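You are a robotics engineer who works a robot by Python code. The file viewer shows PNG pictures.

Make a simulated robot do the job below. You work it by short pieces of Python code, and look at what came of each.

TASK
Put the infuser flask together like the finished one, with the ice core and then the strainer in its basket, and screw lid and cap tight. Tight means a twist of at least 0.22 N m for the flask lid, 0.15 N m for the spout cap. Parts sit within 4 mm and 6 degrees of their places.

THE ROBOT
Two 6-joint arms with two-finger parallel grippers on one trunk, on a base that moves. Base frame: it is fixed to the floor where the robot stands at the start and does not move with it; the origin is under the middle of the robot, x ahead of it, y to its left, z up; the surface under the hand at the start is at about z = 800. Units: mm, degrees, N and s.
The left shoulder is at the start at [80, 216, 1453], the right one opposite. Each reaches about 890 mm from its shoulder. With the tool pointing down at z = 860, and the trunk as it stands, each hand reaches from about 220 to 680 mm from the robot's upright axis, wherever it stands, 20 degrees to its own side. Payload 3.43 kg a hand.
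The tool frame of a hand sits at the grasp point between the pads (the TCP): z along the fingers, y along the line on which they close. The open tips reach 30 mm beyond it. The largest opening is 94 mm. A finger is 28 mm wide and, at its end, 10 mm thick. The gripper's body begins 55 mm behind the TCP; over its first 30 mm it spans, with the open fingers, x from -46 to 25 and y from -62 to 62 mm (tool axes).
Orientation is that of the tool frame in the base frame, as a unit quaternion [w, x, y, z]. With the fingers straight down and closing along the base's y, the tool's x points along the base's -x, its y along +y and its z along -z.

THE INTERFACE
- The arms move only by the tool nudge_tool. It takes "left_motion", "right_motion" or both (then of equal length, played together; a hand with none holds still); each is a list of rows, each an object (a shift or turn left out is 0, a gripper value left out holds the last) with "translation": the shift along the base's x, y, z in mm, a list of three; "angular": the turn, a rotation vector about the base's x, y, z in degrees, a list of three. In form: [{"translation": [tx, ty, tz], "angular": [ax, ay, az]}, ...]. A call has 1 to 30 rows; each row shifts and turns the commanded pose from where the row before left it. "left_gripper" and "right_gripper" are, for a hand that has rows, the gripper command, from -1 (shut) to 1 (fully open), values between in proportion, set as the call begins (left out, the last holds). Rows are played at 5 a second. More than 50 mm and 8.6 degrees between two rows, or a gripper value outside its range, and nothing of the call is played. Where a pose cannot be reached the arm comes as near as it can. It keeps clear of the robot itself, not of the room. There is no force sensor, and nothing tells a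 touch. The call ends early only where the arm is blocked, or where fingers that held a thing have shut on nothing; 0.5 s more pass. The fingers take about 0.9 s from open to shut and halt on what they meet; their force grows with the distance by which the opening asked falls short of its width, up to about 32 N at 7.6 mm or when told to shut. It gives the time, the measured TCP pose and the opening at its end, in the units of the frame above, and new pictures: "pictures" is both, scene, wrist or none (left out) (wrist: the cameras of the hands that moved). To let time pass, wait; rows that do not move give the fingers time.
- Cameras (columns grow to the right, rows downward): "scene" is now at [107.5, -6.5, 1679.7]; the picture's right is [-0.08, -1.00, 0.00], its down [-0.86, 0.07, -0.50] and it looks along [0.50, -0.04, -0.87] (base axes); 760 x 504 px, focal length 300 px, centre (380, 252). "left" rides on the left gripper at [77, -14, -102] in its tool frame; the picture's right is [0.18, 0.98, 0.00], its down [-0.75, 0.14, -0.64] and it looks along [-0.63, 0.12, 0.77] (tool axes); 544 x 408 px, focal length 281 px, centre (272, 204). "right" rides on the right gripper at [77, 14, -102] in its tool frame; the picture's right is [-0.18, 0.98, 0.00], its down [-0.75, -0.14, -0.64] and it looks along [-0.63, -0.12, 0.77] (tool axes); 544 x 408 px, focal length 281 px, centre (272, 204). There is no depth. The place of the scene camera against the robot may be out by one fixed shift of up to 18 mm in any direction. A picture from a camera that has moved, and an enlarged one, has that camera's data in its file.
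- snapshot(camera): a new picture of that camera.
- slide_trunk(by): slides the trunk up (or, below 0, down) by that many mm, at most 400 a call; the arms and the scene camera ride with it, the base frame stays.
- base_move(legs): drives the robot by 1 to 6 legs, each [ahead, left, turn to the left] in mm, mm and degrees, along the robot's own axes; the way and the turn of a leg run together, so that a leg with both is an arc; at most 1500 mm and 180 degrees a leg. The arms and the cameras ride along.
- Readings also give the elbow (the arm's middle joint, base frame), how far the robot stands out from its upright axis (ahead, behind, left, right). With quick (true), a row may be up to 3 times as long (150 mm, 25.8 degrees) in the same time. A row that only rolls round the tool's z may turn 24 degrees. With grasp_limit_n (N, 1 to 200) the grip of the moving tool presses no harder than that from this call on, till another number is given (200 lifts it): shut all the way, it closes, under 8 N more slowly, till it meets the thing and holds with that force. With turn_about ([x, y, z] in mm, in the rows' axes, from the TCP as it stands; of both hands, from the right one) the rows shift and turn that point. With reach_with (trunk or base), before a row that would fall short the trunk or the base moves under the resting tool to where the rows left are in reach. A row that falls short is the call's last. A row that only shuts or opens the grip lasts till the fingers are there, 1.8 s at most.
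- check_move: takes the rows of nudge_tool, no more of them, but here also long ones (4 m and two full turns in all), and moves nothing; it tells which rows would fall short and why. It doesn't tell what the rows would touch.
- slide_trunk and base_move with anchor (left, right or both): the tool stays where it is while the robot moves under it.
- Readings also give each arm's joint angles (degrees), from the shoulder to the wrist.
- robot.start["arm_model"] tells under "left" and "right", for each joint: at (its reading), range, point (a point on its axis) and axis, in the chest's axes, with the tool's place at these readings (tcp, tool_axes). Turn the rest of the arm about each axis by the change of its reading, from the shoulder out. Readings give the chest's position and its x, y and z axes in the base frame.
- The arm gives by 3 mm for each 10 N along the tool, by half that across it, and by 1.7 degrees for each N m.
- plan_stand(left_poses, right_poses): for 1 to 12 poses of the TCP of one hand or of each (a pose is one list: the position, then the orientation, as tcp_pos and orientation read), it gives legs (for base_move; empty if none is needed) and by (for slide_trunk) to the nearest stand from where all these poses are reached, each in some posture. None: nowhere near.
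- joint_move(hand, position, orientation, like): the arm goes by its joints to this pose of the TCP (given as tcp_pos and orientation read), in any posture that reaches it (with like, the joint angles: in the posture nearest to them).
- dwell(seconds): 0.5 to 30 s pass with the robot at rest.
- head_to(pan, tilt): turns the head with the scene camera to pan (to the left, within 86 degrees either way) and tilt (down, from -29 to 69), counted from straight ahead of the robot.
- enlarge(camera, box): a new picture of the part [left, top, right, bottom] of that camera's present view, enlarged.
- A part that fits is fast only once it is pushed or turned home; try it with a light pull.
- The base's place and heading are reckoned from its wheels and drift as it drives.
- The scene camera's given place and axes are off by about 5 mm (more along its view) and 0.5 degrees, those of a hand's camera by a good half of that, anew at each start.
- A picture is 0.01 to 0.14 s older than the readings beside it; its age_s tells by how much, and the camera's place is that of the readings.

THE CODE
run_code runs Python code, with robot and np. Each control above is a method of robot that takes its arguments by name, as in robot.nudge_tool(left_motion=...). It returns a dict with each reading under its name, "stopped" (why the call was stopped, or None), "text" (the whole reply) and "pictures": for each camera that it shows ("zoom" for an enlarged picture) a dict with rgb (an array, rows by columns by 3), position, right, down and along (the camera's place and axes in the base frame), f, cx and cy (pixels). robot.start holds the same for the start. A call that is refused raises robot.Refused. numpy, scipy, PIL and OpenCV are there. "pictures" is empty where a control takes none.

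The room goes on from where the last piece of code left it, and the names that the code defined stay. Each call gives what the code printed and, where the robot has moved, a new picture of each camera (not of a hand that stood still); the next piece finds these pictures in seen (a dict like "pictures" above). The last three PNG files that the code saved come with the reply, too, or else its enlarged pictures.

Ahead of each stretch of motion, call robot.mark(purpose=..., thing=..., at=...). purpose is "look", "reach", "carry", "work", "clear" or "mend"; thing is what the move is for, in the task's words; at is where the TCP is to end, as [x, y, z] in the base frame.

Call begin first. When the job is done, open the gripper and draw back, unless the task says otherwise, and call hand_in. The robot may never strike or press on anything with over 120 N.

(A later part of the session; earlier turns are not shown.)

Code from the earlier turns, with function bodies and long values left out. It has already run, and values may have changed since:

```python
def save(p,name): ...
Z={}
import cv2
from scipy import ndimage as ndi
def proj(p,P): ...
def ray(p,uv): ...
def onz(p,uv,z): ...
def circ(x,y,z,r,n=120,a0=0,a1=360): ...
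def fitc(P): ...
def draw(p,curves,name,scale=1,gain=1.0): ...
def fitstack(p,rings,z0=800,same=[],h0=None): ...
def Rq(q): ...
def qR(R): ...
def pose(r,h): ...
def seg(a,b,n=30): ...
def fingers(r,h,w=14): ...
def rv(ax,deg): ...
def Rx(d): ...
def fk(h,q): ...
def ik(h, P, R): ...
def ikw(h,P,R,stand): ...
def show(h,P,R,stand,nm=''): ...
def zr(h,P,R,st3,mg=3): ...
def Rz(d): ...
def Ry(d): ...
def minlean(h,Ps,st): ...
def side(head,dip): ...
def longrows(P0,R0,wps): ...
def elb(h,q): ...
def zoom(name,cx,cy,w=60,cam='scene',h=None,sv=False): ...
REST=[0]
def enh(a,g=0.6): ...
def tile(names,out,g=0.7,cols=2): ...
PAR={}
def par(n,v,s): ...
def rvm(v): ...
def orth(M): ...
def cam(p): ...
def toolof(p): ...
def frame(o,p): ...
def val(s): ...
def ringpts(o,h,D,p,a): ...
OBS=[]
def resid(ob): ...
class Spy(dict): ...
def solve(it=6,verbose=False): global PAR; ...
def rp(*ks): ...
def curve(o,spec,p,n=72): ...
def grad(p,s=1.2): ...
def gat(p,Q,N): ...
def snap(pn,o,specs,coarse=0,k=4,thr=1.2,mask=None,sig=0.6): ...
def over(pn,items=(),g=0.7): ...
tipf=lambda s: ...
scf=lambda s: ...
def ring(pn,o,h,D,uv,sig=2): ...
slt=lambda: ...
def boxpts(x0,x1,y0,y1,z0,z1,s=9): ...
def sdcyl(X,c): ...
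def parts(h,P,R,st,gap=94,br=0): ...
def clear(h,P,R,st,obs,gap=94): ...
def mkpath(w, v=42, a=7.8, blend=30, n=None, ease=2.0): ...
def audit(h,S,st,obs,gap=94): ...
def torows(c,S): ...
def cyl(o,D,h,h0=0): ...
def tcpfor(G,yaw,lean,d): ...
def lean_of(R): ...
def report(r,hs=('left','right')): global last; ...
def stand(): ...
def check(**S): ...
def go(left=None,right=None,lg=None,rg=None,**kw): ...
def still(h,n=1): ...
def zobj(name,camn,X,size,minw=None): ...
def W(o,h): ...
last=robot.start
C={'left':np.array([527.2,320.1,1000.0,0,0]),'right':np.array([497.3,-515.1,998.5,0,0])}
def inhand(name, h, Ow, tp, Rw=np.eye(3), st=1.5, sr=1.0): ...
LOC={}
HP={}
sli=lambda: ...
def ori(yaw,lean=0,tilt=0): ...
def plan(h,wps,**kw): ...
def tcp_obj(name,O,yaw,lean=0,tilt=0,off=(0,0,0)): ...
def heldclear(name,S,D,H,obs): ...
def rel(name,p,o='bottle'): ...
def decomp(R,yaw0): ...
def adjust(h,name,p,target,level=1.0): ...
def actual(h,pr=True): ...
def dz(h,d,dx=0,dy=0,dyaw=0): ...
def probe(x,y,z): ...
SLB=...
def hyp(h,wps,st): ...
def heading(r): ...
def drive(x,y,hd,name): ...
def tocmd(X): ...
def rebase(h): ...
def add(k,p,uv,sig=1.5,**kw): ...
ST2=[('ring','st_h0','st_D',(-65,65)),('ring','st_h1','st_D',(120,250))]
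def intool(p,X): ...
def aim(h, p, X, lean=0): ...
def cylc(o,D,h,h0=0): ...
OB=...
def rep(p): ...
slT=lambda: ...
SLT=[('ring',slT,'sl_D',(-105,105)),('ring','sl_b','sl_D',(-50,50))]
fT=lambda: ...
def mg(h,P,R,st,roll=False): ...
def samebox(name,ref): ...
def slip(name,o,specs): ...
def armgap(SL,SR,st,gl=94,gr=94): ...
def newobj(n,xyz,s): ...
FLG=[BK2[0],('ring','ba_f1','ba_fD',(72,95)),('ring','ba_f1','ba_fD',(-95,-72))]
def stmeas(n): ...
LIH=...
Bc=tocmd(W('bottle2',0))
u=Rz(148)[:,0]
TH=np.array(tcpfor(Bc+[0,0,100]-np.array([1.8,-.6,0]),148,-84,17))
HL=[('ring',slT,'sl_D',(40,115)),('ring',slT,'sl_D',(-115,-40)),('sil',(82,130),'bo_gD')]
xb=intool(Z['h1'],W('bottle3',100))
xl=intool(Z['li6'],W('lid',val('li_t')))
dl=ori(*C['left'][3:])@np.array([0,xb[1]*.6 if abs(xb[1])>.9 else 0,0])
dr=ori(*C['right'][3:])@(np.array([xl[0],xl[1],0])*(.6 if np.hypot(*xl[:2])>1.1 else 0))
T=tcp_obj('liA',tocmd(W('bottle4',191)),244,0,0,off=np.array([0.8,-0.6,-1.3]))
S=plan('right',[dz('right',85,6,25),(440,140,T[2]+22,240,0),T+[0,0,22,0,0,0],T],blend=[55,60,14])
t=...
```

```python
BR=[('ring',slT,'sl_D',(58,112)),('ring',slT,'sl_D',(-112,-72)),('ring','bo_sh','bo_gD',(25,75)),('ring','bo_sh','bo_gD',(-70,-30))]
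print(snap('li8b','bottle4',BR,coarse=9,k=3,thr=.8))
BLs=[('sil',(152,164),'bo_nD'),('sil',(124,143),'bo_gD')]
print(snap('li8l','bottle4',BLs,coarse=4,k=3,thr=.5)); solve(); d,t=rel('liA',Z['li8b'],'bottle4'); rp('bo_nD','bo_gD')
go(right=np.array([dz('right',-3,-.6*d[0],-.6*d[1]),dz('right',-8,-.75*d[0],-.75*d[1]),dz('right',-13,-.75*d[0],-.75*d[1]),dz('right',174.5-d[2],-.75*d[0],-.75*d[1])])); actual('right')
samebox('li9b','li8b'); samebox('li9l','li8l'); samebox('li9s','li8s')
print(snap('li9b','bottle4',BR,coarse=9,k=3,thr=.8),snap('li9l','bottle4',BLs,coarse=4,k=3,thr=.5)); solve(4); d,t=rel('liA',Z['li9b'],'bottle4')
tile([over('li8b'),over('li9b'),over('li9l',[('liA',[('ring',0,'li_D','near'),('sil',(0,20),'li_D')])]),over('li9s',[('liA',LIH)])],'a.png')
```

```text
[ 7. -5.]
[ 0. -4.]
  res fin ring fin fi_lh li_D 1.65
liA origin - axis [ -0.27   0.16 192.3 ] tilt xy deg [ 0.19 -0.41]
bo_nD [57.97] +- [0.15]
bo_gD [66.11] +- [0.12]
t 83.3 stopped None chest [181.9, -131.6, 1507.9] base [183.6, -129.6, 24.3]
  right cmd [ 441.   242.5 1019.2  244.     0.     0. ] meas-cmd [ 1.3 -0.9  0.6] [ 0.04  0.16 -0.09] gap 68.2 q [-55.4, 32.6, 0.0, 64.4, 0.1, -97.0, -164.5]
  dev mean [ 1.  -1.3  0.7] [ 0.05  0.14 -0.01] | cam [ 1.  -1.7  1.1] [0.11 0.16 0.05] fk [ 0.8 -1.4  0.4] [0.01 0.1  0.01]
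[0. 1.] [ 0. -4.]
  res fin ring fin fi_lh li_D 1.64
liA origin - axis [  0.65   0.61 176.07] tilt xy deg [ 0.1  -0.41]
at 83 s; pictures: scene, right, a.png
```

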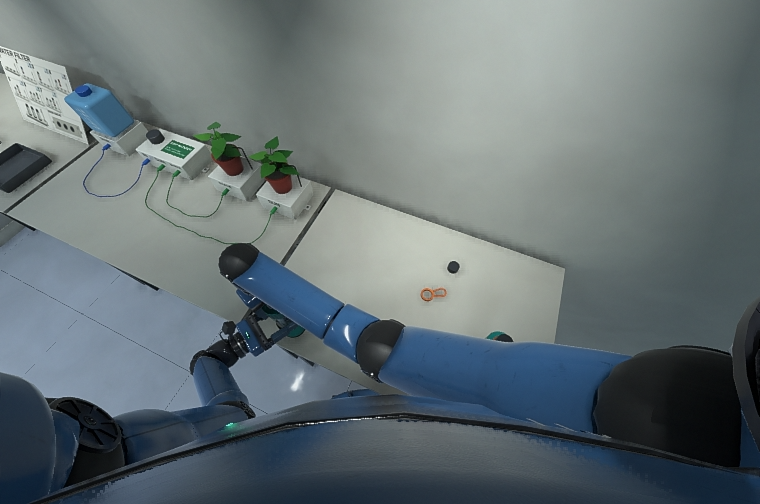

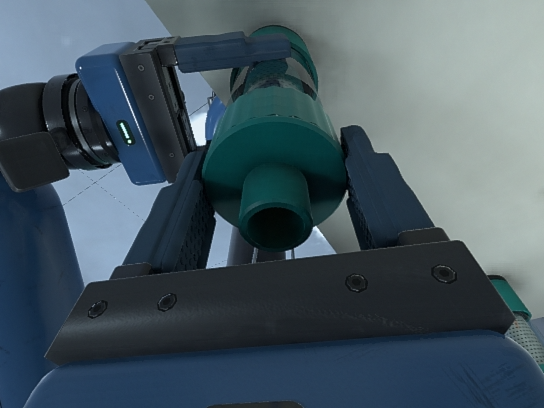

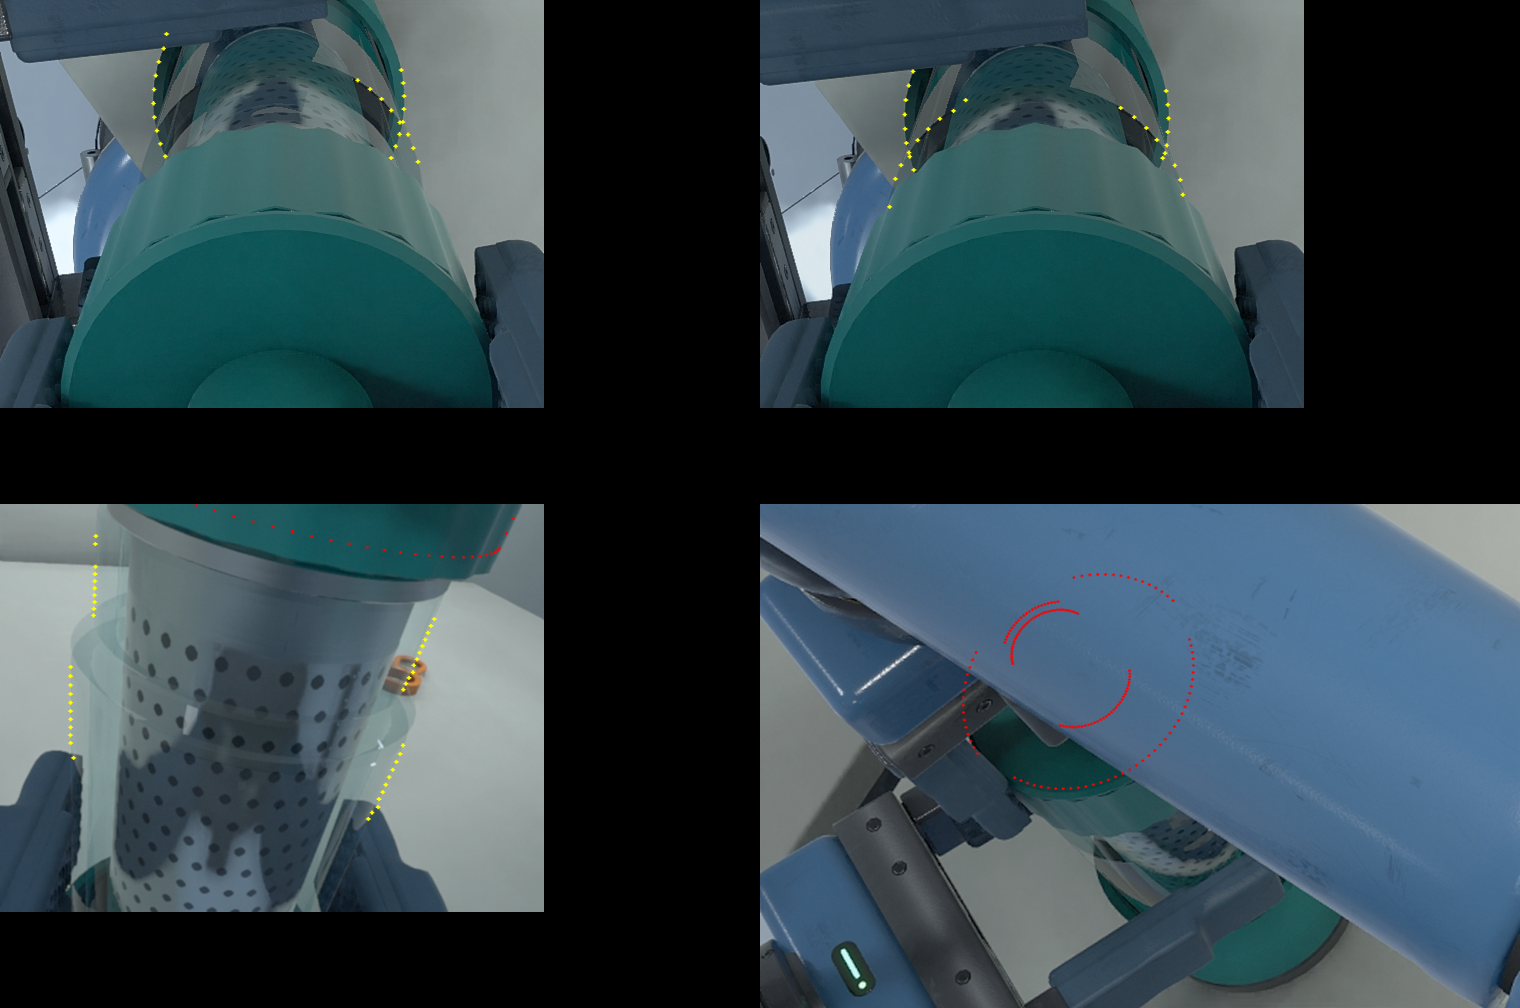

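```python
CL=cam(Z['li9l']); BAX=W('bottle4',0).copy()
def lidedge(p):
    im=ndi.gaussian_filter(p['rgb'].astype(float),(1,1,0)); s=(im[...,1]-im[...,0])/(im[...,1]+im[...,0]+1); hs=[]
    for u in range(200,440,4):
        col=s[:,u]; top=np.median(col[:6]); j=np.argmax(col<(top+0.08)/2)
        if top<.25 or j<3: continue
        th=(top+.08)/2; v=j-1+(col[j-1]-th)/(col[j-1]-col[j])+.5; d=ray(CL,[u+.5,v]); o=CL['position']-BAX
        a=d[0]**2+d[1]**2; b=o[0]*d[0]+o[1]*d[1]; c=o[0]**2+o[1]**2-34.7**2; hs.append(o[2]+d[2]*(-b-np.sqrt(b*b-a*c))/a)
    return np.median(hs)
H0=lidedge(Z['li9l']); print('edge',H0)
NL=[10]
def lidstate():
    NL[0]+=1; p=samebox('li%dl'%NL[0],'li8l'); h=lidedge(p)-H0+174.5; hc=C['right'][2]-1019.2+174.5
    print('  lid edge h %.2f commanded %.2f lag %.2f'%(h,hc,h-hc)); return h,h-hc
go(right=np.array([dz('right',-2,-.4,-.4),dz('right',-5,-.4,-.4),dz('right',-8.5,-.4,-.4)])); actual('right'); h,lag=lidstate()
if lag<1.5:
    go(right=np.array([dz('right',-2.5),dz('right',-5),dz('right',-7)])); actual('right'); h,lag=lidstate()
    if lag<1.5:
        go(right=np.array([dz('right',-2),dz('right',-4)])); actual('right'); h,lag=lidstate()
tile(['li%dl'%i for i in range(11,NL[0]+1)],'a.png')
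```

```text
edge 173.25322059927134
t 84.2 stopped None chest [181.9, -130.6, 1508.6] base [183.6, -129.6, 24.3]
  right cmd [ 440.6  242.1 1010.7  244.     0.     0. ] meas-cmd [ 2.1 -1.8  0.4] [-0.06  0.1  -0.09] gap 68.2 q [-55.4, 32.4, 0.0, 63.1, 0.1, -95.5, -164.5]
  dev mean [ 1.4 -1.7 -0. ] [ 0.02  0.11 -0.05] | cam [ 1.1 -2.2 -0.8] [ 0.11  0.14 -0.07] fk [ 1.  -1.1  0.4] [0.  0.1 0. ]
  lid edge h 166.10 commanded 166.03 lag 0.07
t 85.1 stopped None chest [182.0, -130.8, 1508.6] base [183.6, -129.6, 24.3]
  right cmd [ 440.6  242.1 1003.7  244.     0.     0. ] meas-cmd [ 0.4 -0.8  0.9] [-0.16  0.04 -0.09] gap 68.2 q [-55.5, 32.7, 0.0, 61.5, 0.0, -94.2, -164.4]
  dev mean [ 0.8 -0.5  0.9] [-0.09  0.02 -0.03] | cam [ 1.2 -0.9  0.3] [-0.11  0.04 -0.  ] fk [0.8 0.1 1.4] [-0.   -0.   -0.01]
  lid edge h 158.97 commanded 159.03 lag -0.07
t 85.9 stopped None chest [181.7, -130.1, 1508.9] base [183.7, -129.7, 24.3]
  right cmd [440.6 242.1 999.7 244.    0.    0. ] meas-cmd [ 0.3 -0.3  4.8] [-0.16  0.04  0.01] gap 68.2 q [-55.5, 33.0, 0.0, 60.9, 0.0, -94.0, -164.4]
  dev mean [ 0.3 -0.1  4.8] [-0.14  0.06  0.03] | cam [-0.1 -2.1  4.1] [-0.18  0.14  0.1 ] fk [0.8 2.1 5.4] [-0.07  0.01 -0.01]
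  lid edge h 158.96 commanded 155.03 lag 3.92
at 86 s; pictures: scene, right, a.png
```

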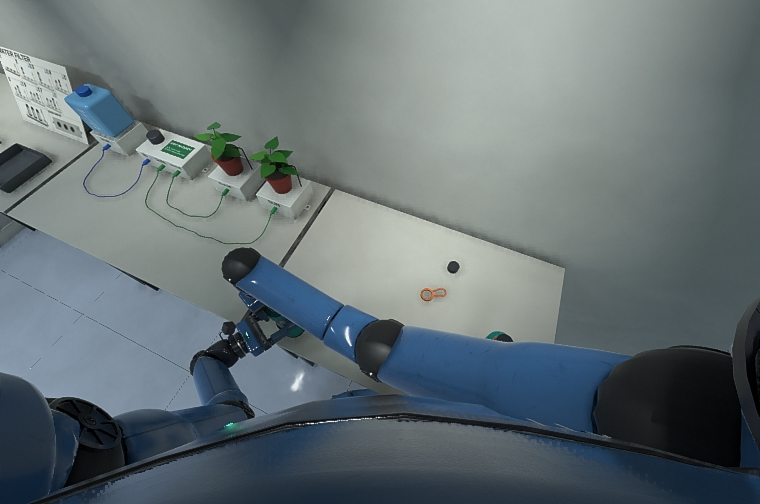

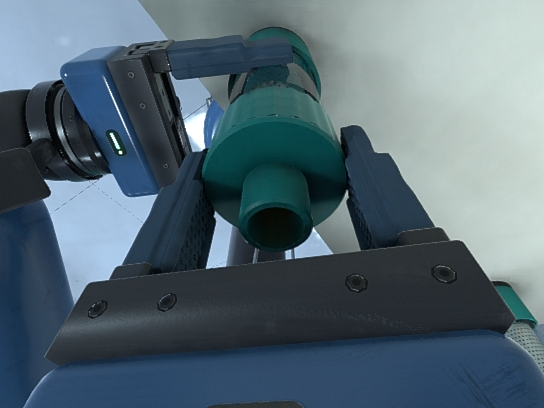

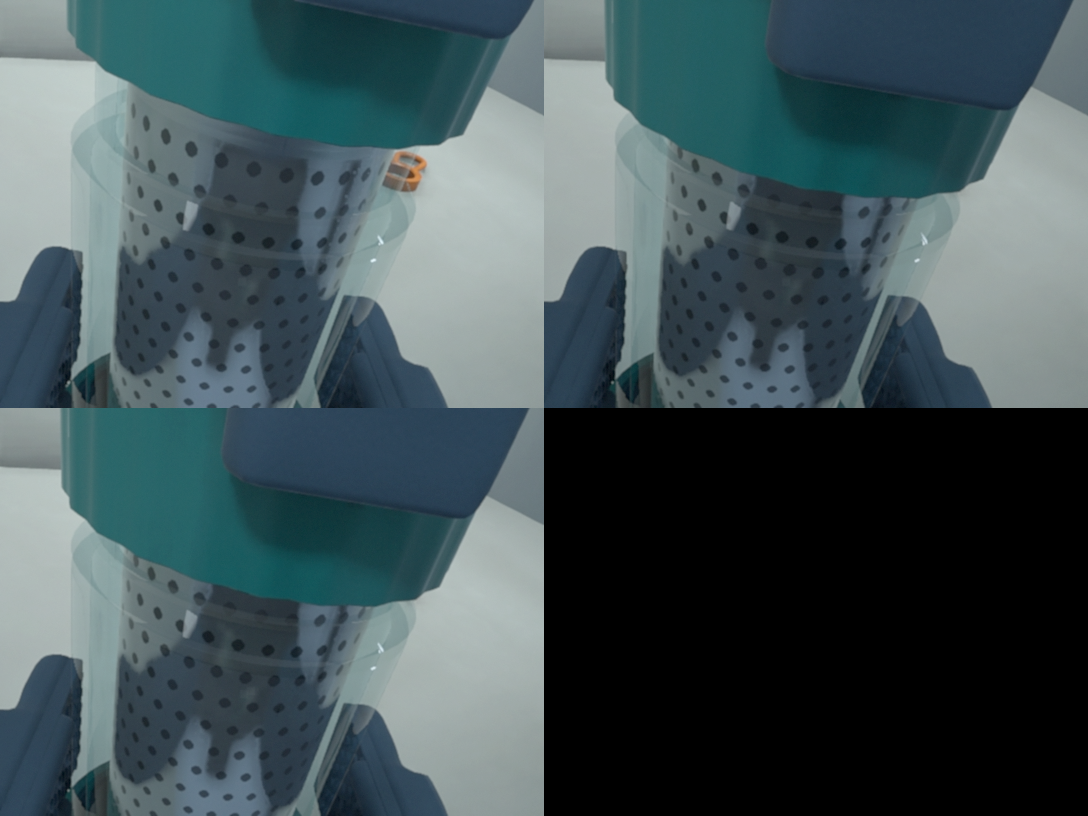

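```python
def lidedge(p):
    im=ndi.gaussian_filter(p['rgb'].astype(float),(1,1,0)); s=(im[...,1]-im[...,0])/(im[...,1]+im[...,0]+1); teal=(s>.27)&(im[...,2]<im[...,1]*1.2); hs=[]
    for u in range(120,380,3):
        js=np.nonzero(teal[:290,u])[0]
        if len(js)<8: continue
        j=js[-1]; col=s[:,u]; th=(np.median(col[j-8:j-2])+.08)/2; j=j-4+np.argmax(col[j-4:]<th)
        v=j-1+(col[j-1]-th)/(col[j-1]-col[j])+.5; d=ray(CL,[u+.5,v]); o=CL['position']-BAX
        a=d[0]**2+d[1]**2; b=o[0]*d[0]+o[1]*d[1]; c=o[0]**2+o[1]**2-34.7**2; hs.append(o[2]+d[2]*(-b-np.sqrt(b*b-a*c))/a)
    return np.nanmedian(hs)
print(lidedge(Z['li13l'])-H0+174.5)
def turn(deg,down,step=20,h='right',dx=0,dy=0,**kw):
    n=1
    while True:
        k=np.arange(n); u=np.minimum(1,np.minimum(k+1,n-k)/2)
        if u.max()/u.sum()*abs(deg)<=step: break
        n+=1
    f=np.cumsum(u)/u.sum(); return go(**{h:np.array([dz(h,-down*x,dx*x,dy*x,-deg*x) for x in f])},**kw)
samebox('lr0','li6')
robot.mark(purpose='work',thing='flask lid',at=[float(v) for v in dz('right',-1)[:3]])
turn(90,-.8,rg=0,grasp_limit_n=11); actual('right'); actual('left'); h,lag=lidstate(); samebox('lr1','li6')
tile(['li13l','li%dl'%NL[0],'lr0','lr1'],'a.png')
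```

```text
159.13060973250145
t 87.5 stopped None chest [181.8, -129.6, 1508.7] base [183.6, -129.7, 24.3]
  right cmd [ 440.6  242.1 1000.5  154.     0.     0. ] meas-cmd [ 0.9 -1.9  2.7] [0.25 0.06 0.35] gap 68.8 q [-55.4, 32.5, 0.0, 61.5, 0.1, -93.8, -74.9]
  dev mean [ 0.8 -0.9  2.4] [0.25 0.09 0.39] | cam [ 0.3 -1.8  1.6] [0.27 0.16 0.42] fk [1.1 0.9 2.8] [0.22 0.06 0.4 ]
  dev mean [ 1.7 -0.3  1.7] [ 0.18 -0.27  0.02] | cam [ 2.2 -1.9  2.8] [ 0.23 -0.23  0.02] fk [1.5 0.7 1.1] [ 0.19 -0.27  0.02]
  lid edge h 158.15 commanded 155.83 lag 2.31
at 87 s; pictures: scene, right, a.png
```

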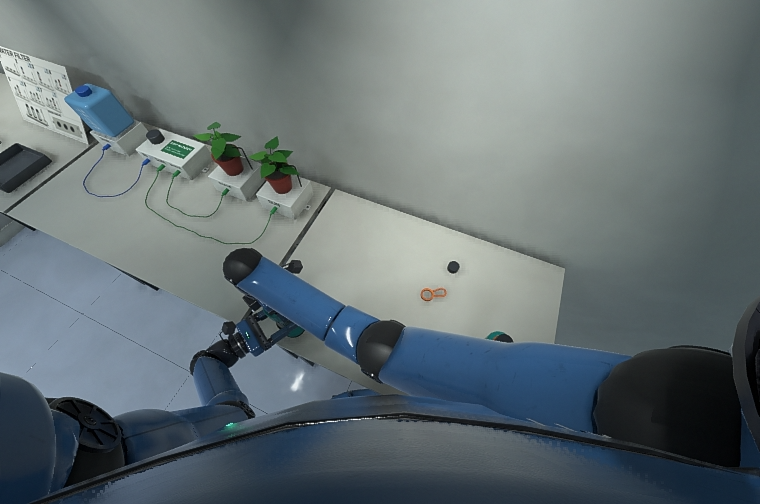

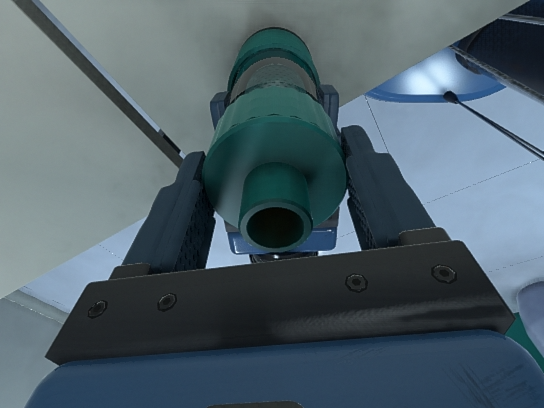

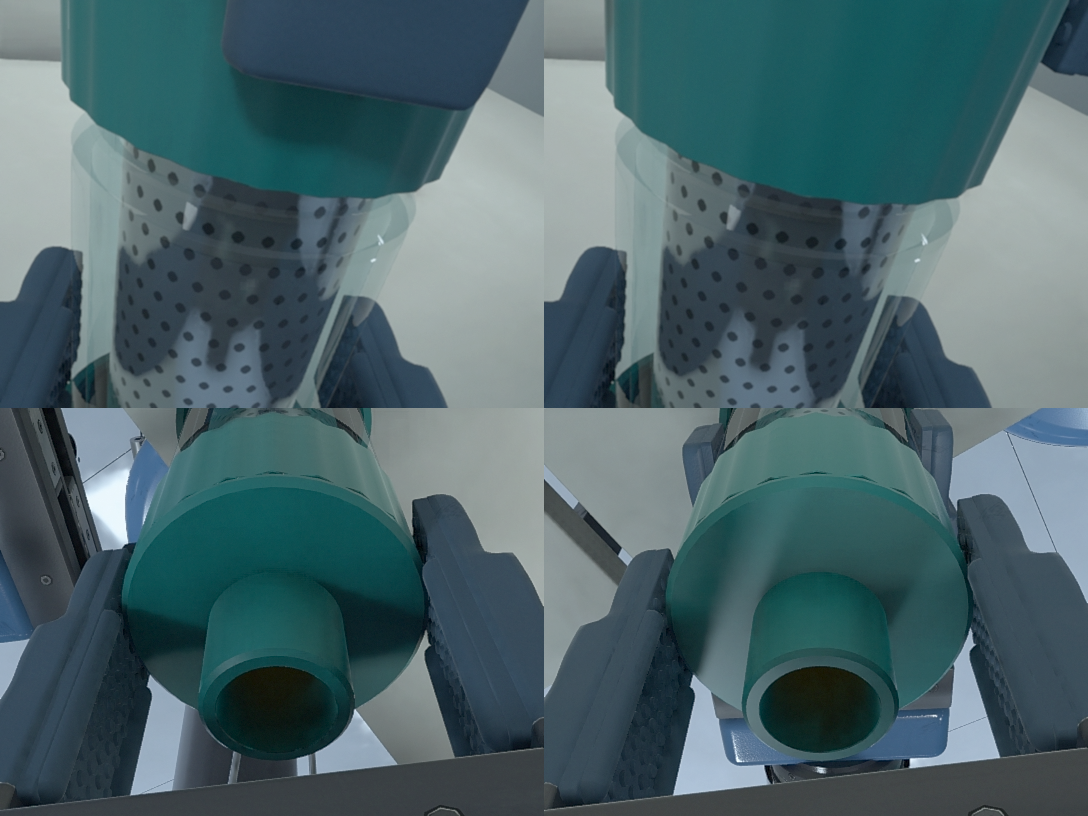

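```python
turn(240,1.9); actual('right'); actual('left'); h,lag=lidstate(); samebox('lr2','li6')
tile(['li14l','li%dl'%NL[0],'lr1','lr2'],'a.png')
```

```text
t 90.4 stopped None chest [181.7, -129.6, 1508.8] base [183.6, -129.6, 24.3]
  right cmd [440.6 242.1 998.6 -86.    0.    0. ] meas-cmd [ 1.4 -0.2  1.7] [0.   0.   0.21] gap 68.8 q [-55.5, 32.7, 0.0, 60.8, -0.1, -93.4, 165.3]
  dev mean [ 1.2 -0.1  1.7] [ 0.08 -0.06  0.23] | cam [ 1.4 -1.7  0.5] [ 0.16 -0.06  0.2 ] fk [0.9 1.5 2.8] [ 0.09 -0.12  0.29]
  dev mean [ 1.6 -0.1  1.8] [ 0.27 -0.17 -0.04] | cam [ 2.2 -1.9  2.8] [ 0.22 -0.21  0.01] fk [1.6 1.5 1.4] [ 0.31 -0.22 -0.04]
  lid edge h 155.53 commanded 153.93 lag 1.60
at 90 s; pictures: scene, right, a.png
```

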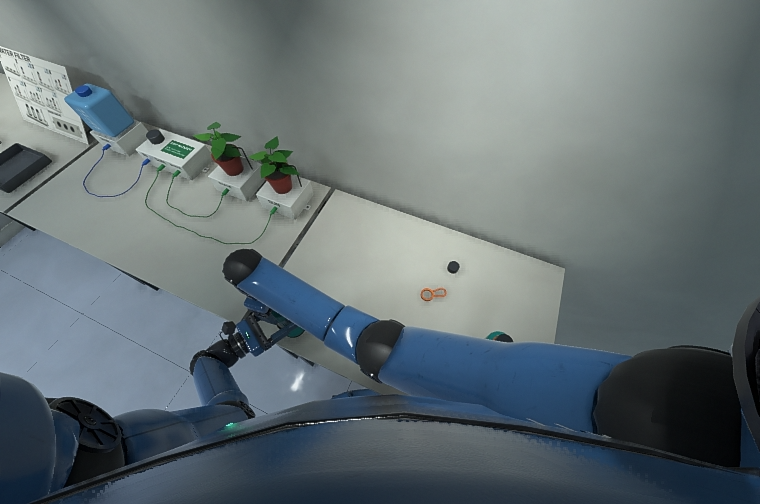

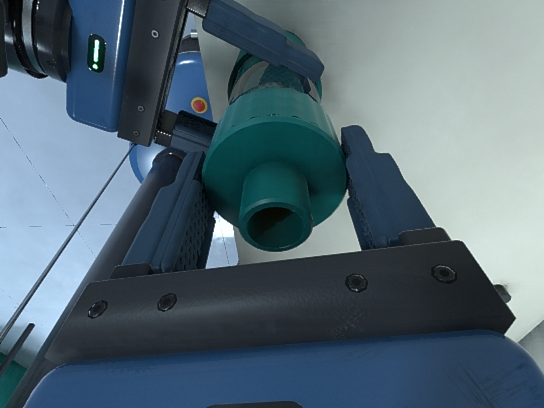

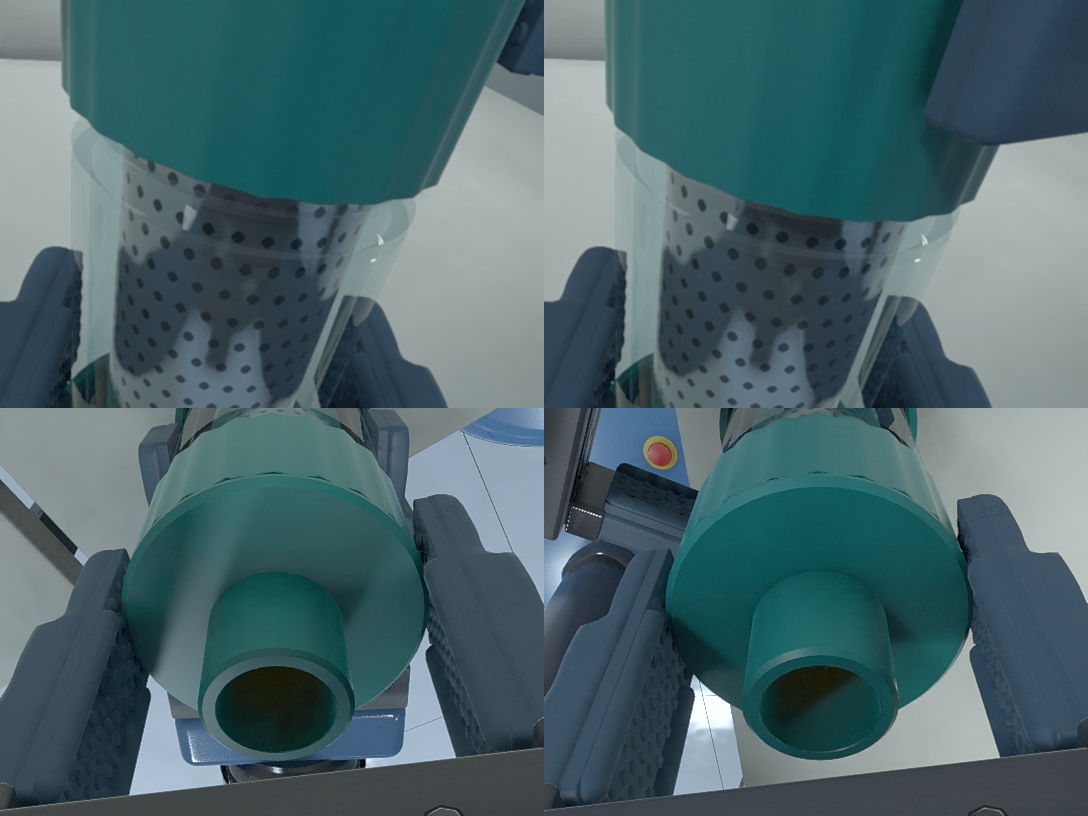

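```python
go(right=np.array([dz('right',.5),dz('right',.8)]),rg=82)
if last['right_finger_gap']>78:
    turn(-240,0,step=23)
    go(right=still('right'),rg=0); actual('right'); lidstate(); samebox('lr3','li6')
    turn(100,1.1); d,e=actual('right'); actual('left'); h,lag=lidstate(); samebox('lr4','li6')
tile(['li%dl'%(NL[0]-1),'li%dl'%NL[0],'lr3','lr4'],'a.png')
```

```text
t 91.3 stopped None chest [182.1, -130.6, 1508.8] base [183.6, -129.6, 24.3]
  right cmd [440.6 242.1 999.4 -86.    0.    0. ] meas-cmd [ 0.4 -1.5 -1.4] [ 0.    0.   -0.03] gap 82.5 q [-55.5, 32.5, 0.0, 60.7, -0.1, -93.1, 165.7]
t 94.1 stopped None chest [182.2, -130.7, 1508.9] base [183.6, -129.6, 24.3]
  right cmd [440.6 242.1 999.4 154.    0.    0. ] meas-cmd [ 0.  -2.4 -2. ] [0.   0.   0.35] gap 82.5 q [-55.4, 32.4, 0.0, 60.8, 0.0, -93.1, -74.8]
t 95.6 stopped None chest [182.2, -130.5, 1508.8] base [183.6, -129.6, 24.3]
  right cmd [440.6 242.1 999.4 154.    0.    0. ] meas-cmd [-0.1 -1.9 -1.7] [ 0.11 -0.03 -0.13] gap 68.7 q [-55.5, 32.4, 0.0, 60.9, 0.0, -93.1, -74.3]
  dev mean [ 0.4 -1.9 -0.9] [ 0.18  0.   -0.14] | cam [ 0.5 -3.1 -0.4] [ 0.25  0.06 -0.19] fk [ 0.8 -0.7 -0.4] [ 0.18 -0.04 -0.11]
  lid edge h 155.53 commanded 154.73 lag 0.80
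t 97.2 stopped None chest [182.2, -130.6, 1508.9] base [183.6, -129.6, 24.3]
  right cmd [440.6 242.1 998.3  54.    0.    0. ] meas-cmd [-0.2 -1.8 -0.4] [ 0.36 -0.2   0.1 ] gap 68.3 q [-55.5, 32.2, 0.0, 61.0, 0.0, -92.9, 25.5]
  dev mean [-0.5 -1.7 -0.8] [ 0.32 -0.09  0.09] | cam [-1.8 -1.9 -1.4] [ 0.31 -0.01  0.06] fk [ 0.6 -1.5 -0.5] [ 0.28 -0.05  0.09]
  dev mean [ 1.7 -0.7  2.1] [ 0.48 -0.35 -0.2 ] | cam [ 2.1 -2.   3.1] [ 0.47 -0.35 -0.12] fk [ 1.8 -0.1  1.8] [ 0.52 -0.4  -0.14]
  lid edge h 154.41 commanded 153.63 lag 0.78
at 97 s; pictures: scene, right, a.png
```

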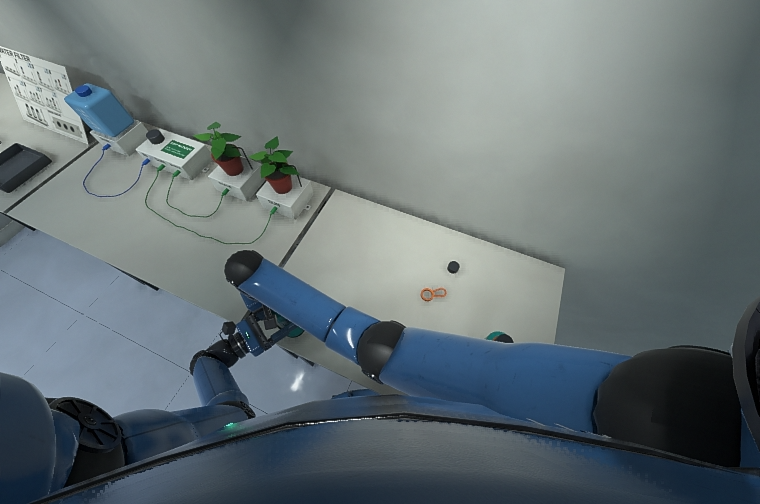

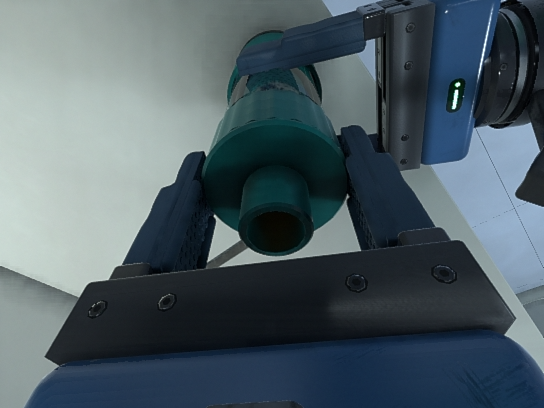

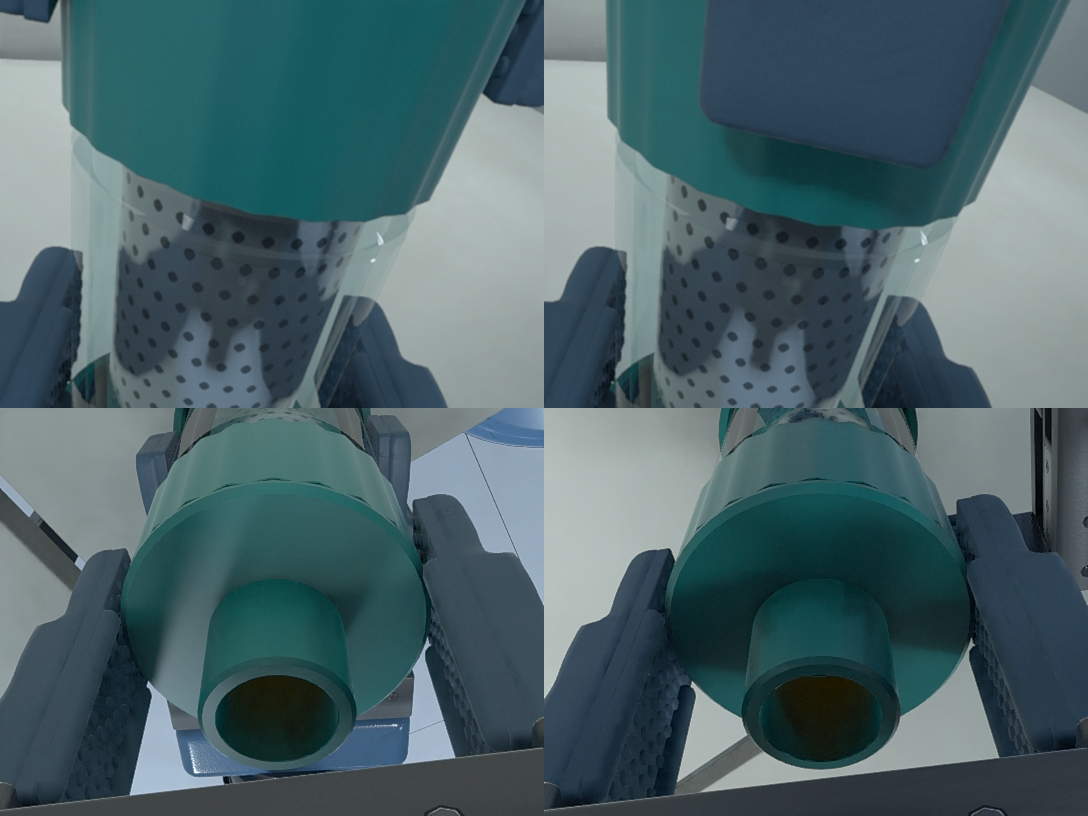

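```python
inhand('liB','right',BAX+[0,0,154.4],Z['lr4'],Rz(54),st=2.5,sr=.4)
print(snap('lr4','liB',LIH,coarse=10,k=3,thr=.8)); solve(3)
def strip(p,o,hs,D,a0=-50,a1=50,n=401):
    c=cam(p); O,R=frame(o,p); Cc=(c['position']-O)@R; az=np.arctan2(Cc[1],Cc[0]); a=az+np.radians(np.linspace(a0,a1,n))
    Q=np.array([proj(c,ringpts(o,h,D,p,a)) for h in hs]); return cv2.remap(p['rgb'],(Q[...,0]-.5).astype(np.float32),(Q[...,1]-.5).astype(np.float32),cv2.INTER_LINEAR)
strips=[strip(Z[n],'liB',np.linspace(40,-6,60),69.5) for n in ('lr3','lr4')]
hprev=h; k=4
for i in range(4):
    turn(20,.2,step=8); d,e=actual('right'); actual('left'); h,lag=lidstate(); k+=1; samebox('lr%d'%k,'li6'); strips.append(strip(Z['lr%d'%k],'liB',np.linspace(40,-6,60),69.5))
    if e[2]>0.75 or hprev-h<.08: break
    hprev=h
save(cv2.resize(enh(np.vstack(strips),.6),None,fx=2,fy=2),'b.png')
tile(['li%dl'%(NL[0]-1),'li%dl'%NL[0],'lr%d'%(k-1),'lr%d'%k],'a.png')
```

```text
[ 5. -5.]
  res neck ring bottle bo_h bo_nd 1.67
  res fin ring fin fi_lh li_D 1.63
t 98.2 stopped None chest [182.2, -130.6, 1508.9] base [183.6, -129.7, 24.3]
  right cmd [440.6 242.1 998.1  34.    0.    0. ] meas-cmd [ 1.5 -0.9 -1.6] [-0.03  0.11  0.19] gap 68.3 q [-55.5, 32.8, 0.0, 60.0, 0.0, -92.8, 45.4]
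  dev mean [ 0.5 -0.6 -1. ] [-0.05  0.06  0.19] | cam [-0.9 -1.4 -1. ] [-0.1   0.06  0.19] fk [ 0.9  0.3 -0.2] [-0.01  0.    0.19]
  dev mean [ 1.7 -0.6  2. ] [ 0.03 -0.26 -0.05] | cam [ 1.2 -1.8  3.4] [-0.04 -0.22 -0.01] fk [ 2.3 -0.4  1.3] [ 0.09 -0.21 -0.07]
  lid edge h 154.17 commanded 153.43 lag 0.74
t 99.3 stopped None chest [182.1, -130.9, 1508.9] base [183.6, -129.6, 24.3]
  right cmd [440.6 242.1 997.9  14.    0.    0. ] meas-cmd [ 0.2 -1.4 -0.3] [0.21 0.14 0.14] gap 68.3 q [-55.4, 32.4, 0.0, 60.6, 0.2, -92.7, 65.4]
  dev mean [ 0.4 -1.4 -0.2] [0.25 0.12 0.1 ] | cam [-0. -2.  0.] [0.21 0.07 0.07] fk [ 0.9 -0.8 -0.4] [0.33 0.14 0.1 ]
  dev mean [ 2.  -1.   2.2] [ 0.32 -0.21 -0.05] | cam [ 1.5 -1.2  3.3] [ 0.29 -0.22 -0.18] fk [ 2.1 -0.5  1.7] [ 0.32 -0.2  -0.13]
  lid edge h 153.97 commanded 153.23 lag 0.73
t 100.5 stopped None chest [182.1, -130.4, 1508.9] base [183.6, -129.6, 24.3]
  right cmd [440.6 242.1 997.7  -6.    0.    0. ] meas-cmd [-0.1 -1.3 -0.2] [ 0.46 -0.02 -0.07] gap 68.3 q [-55.5, 32.2, 0.0, 60.9, 0.1, -92.7, 85.7]
  dev mean [-0.5 -1.7 -0.7] [ 0.4  -0.01 -0.1 ] | cam [-1.6 -2.9 -1.4] [ 0.36 -0.04 -0.14] fk [ 0.2 -0.9 -0.5] [ 0.39  0.02 -0.1 ]
  dev mean [ 1.8 -0.9  2.2] [ 0.48 -0.22 -0.16] | cam [ 1.4 -1.   3.5] [ 0.42 -0.29 -0.25] fk [ 1.9 -0.6  1.5] [ 0.5  -0.21 -0.2 ]
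  lid edge h 153.75 commanded 153.03 lag 0.71
t 101.5 stopped None chest [182.2, -130.5, 1508.9] base [183.6, -129.6, 24.3]
  right cmd [440.6 242.1 997.5 -26.    0.    0. ] meas-cmd [ 0.1 -1.2 -0.2] [ 0.14  0.09 -0.02] gap 68.3 q [-55.5, 32.4, 0.0, 60.6, 0.0, -92.7, 105.5]
  dev mean [-0.3 -1.  -0.4] [0.22 0.02 0.05] | cam [-1.8 -1.5 -0.7] [0.26 0.01 0.07] fk [ 0.7 -0.4 -0.1] [ 0.28 -0.05  0.09]
  dev mean [ 1.9 -1.   2.2] [ 0.44 -0.19 -0.18] | cam [ 1.4 -1.2  3.5] [ 0.39 -0.24 -0.25] fk [ 1.9 -0.7  1.5] [ 0.5 -0.2 -0.2]
  lid edge h 153.48 commanded 152.83 lag 0.64
at 102 s; pictures: scene, right, b.png, a.png
```

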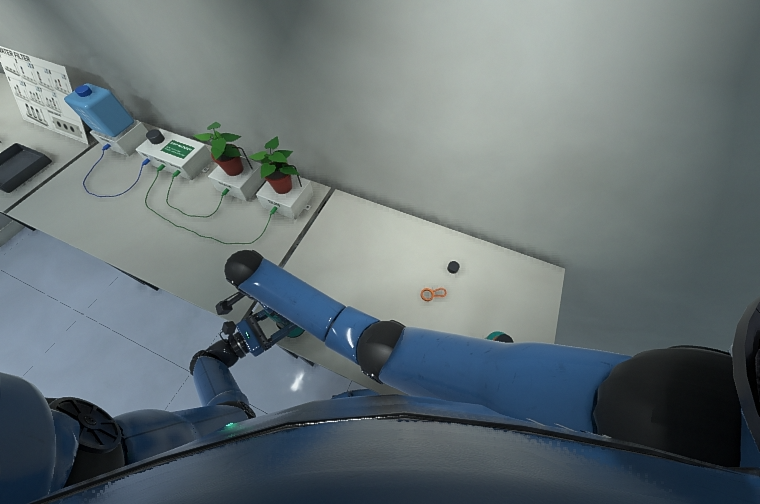

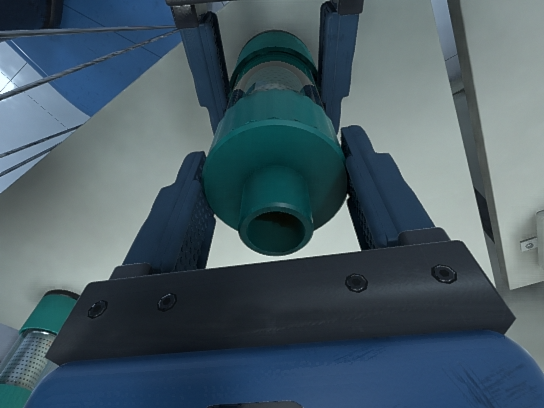

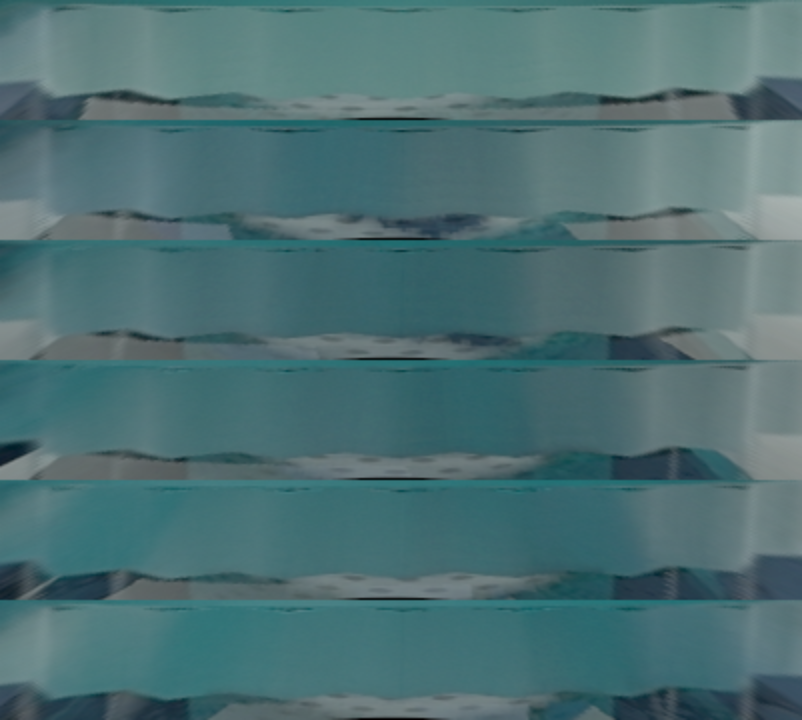

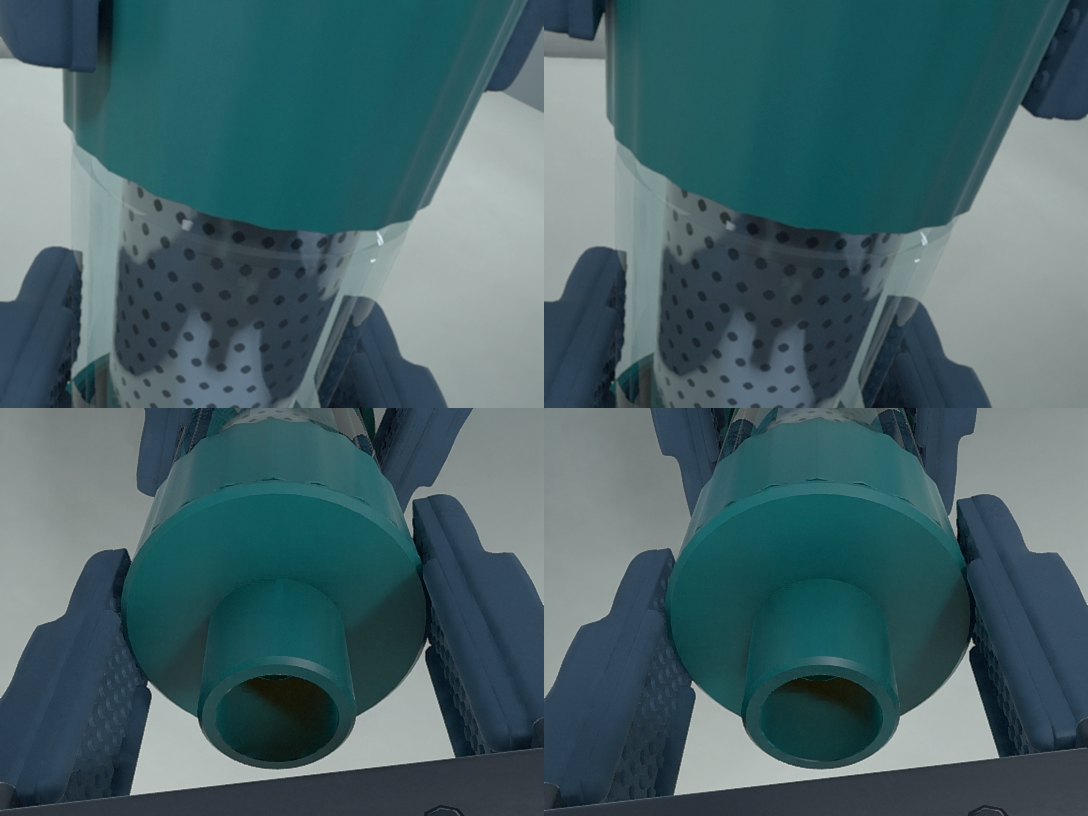

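```python
turn(45,.35,step=14); d,e=actual('right'); actual('left'); h,lag=lidstate(); k+=1; samebox('lr%d'%k,'li6'); strips.append(strip(Z['lr%d'%k],'liB',np.linspace(40,-6,60),69.5))
save(cv2.resize(enh(np.vstack(strips[-3:]),.6),None,fx=2,fy=2),'b.png')
tile(['li%dl'%(NL[0]-1),'li%dl'%NL[0],'lr%d'%(k-1),'lr%d'%k],'a.png')
```

```text
t 103.1 stopped None chest [182.1, -130.7, 1508.9] base [183.6, -129.6, 24.3]
  right cmd [440.6 242.1 997.2 -71.    0.    0. ] meas-cmd [-0.1 -1.3  0.3] [ 0.21 -0.29  0.63] gap 68.8 q [-55.6, 32.4, 0.0, 60.7, -0.1, -92.7, 150.0]
  dev mean [ 0.1 -1.3  0.3] [ 0.29 -0.22  0.67] | cam [ 0.2 -2.6 -0.2] [ 0.28 -0.21  0.68] fk [ 0.2 -0.   0.9] [ 0.37 -0.17  0.69]
  dev mean [ 1.7 -0.8  1.9] [ 0.36 -0.3  -0.95] | cam [ 1.6 -0.5  2.7] [ 0.31 -0.34 -0.96] fk [ 1.6 -1.   1.3] [ 0.34 -0.27 -1.04]
  lid edge h 153.19 commanded 152.48 lag 0.70
at 103 s; pictures: scene, right, b.png, a.png
```

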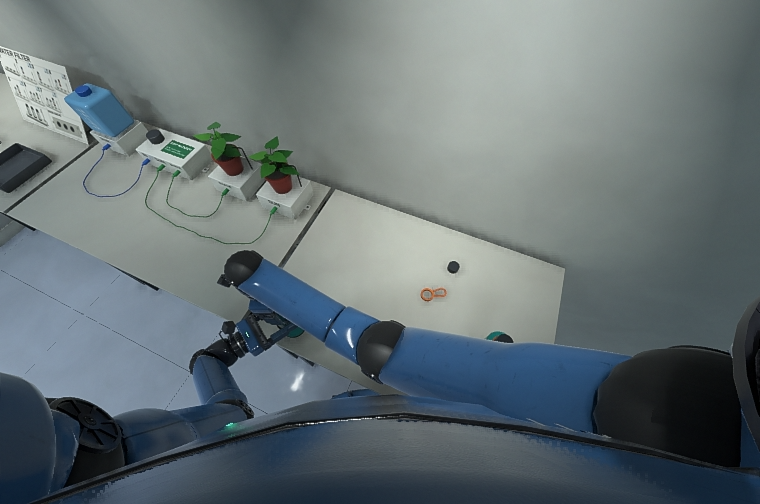

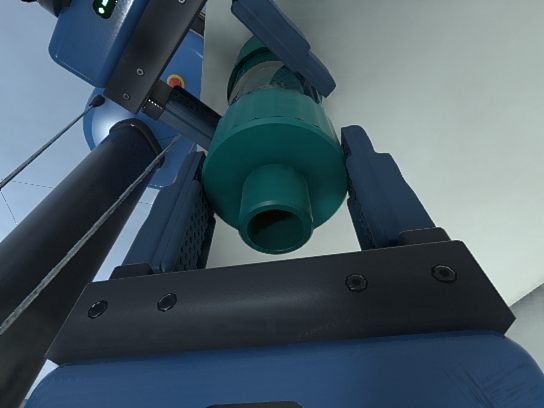

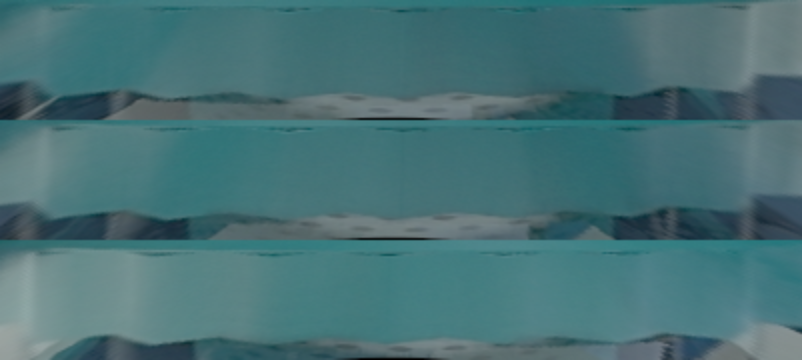

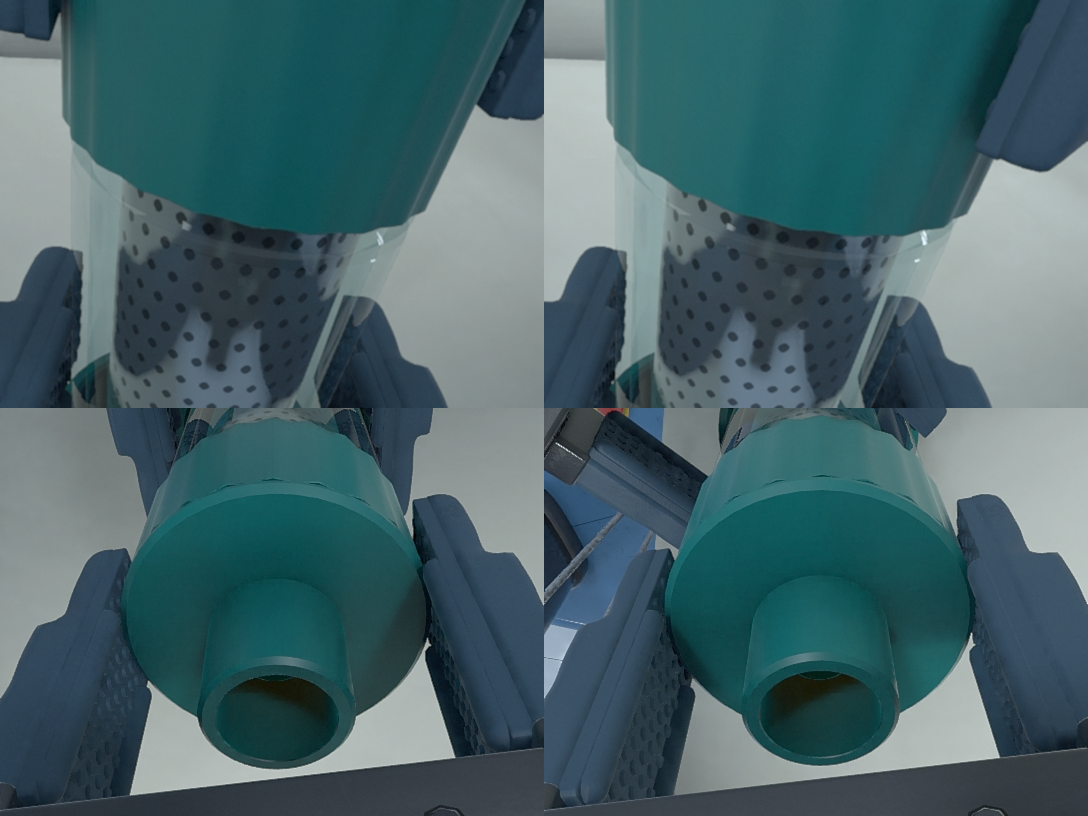

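```python
turn(7,0,step=3.5,rg=0,grasp_limit_n=13); d,e=actual('right'); actual('left'); h,lag=lidstate(); k+=1; samebox('lr%d'%k,'li6'); strips.append(strip(Z['lr%d'%k],'liB',np.linspace(40,-6,60),69.5))
save(cv2.resize(enh(np.vstack(strips[-3:]),.6),None,fx=2,fy=2),'b.png')
tile(['li%dl'%(NL[0]-1),'li%dl'%NL[0]],'a.png')
```

```text
t 103.9 stopped None chest [182.1, -131.0, 1508.9] base [183.6, -129.6, 24.3]
  right cmd [440.6 242.1 997.2 -78.    0.    0. ] meas-cmd [ 0.2 -1.2  0.2] [-0.23 -0.11  0.91] gap 68.9 q [-55.6, 32.7, 0.0, 60.0, -0.1, -92.8, 156.8]
  dev mean [ 0.4 -0.9 -0.2] [-0.14 -0.1   0.89] | cam [ 0.8 -0.9 -0.8] [-0.07 -0.1   0.85] fk [ 0.1 -0.7 -0.1] [-0.11 -0.09  0.9 ]
  dev mean [ 1.7 -0.6  1.8] [ 0.19 -0.13 -0.74] | cam [ 1.6 -0.3  2.7] [ 0.16 -0.2  -0.69] fk [ 1.6 -0.7  1.2] [ 0.23 -0.14 -0.7 ]
  lid edge h 153.13 commanded 152.48 lag 0.64
at 104 s; pictures: scene, right, b.png, a.png
```

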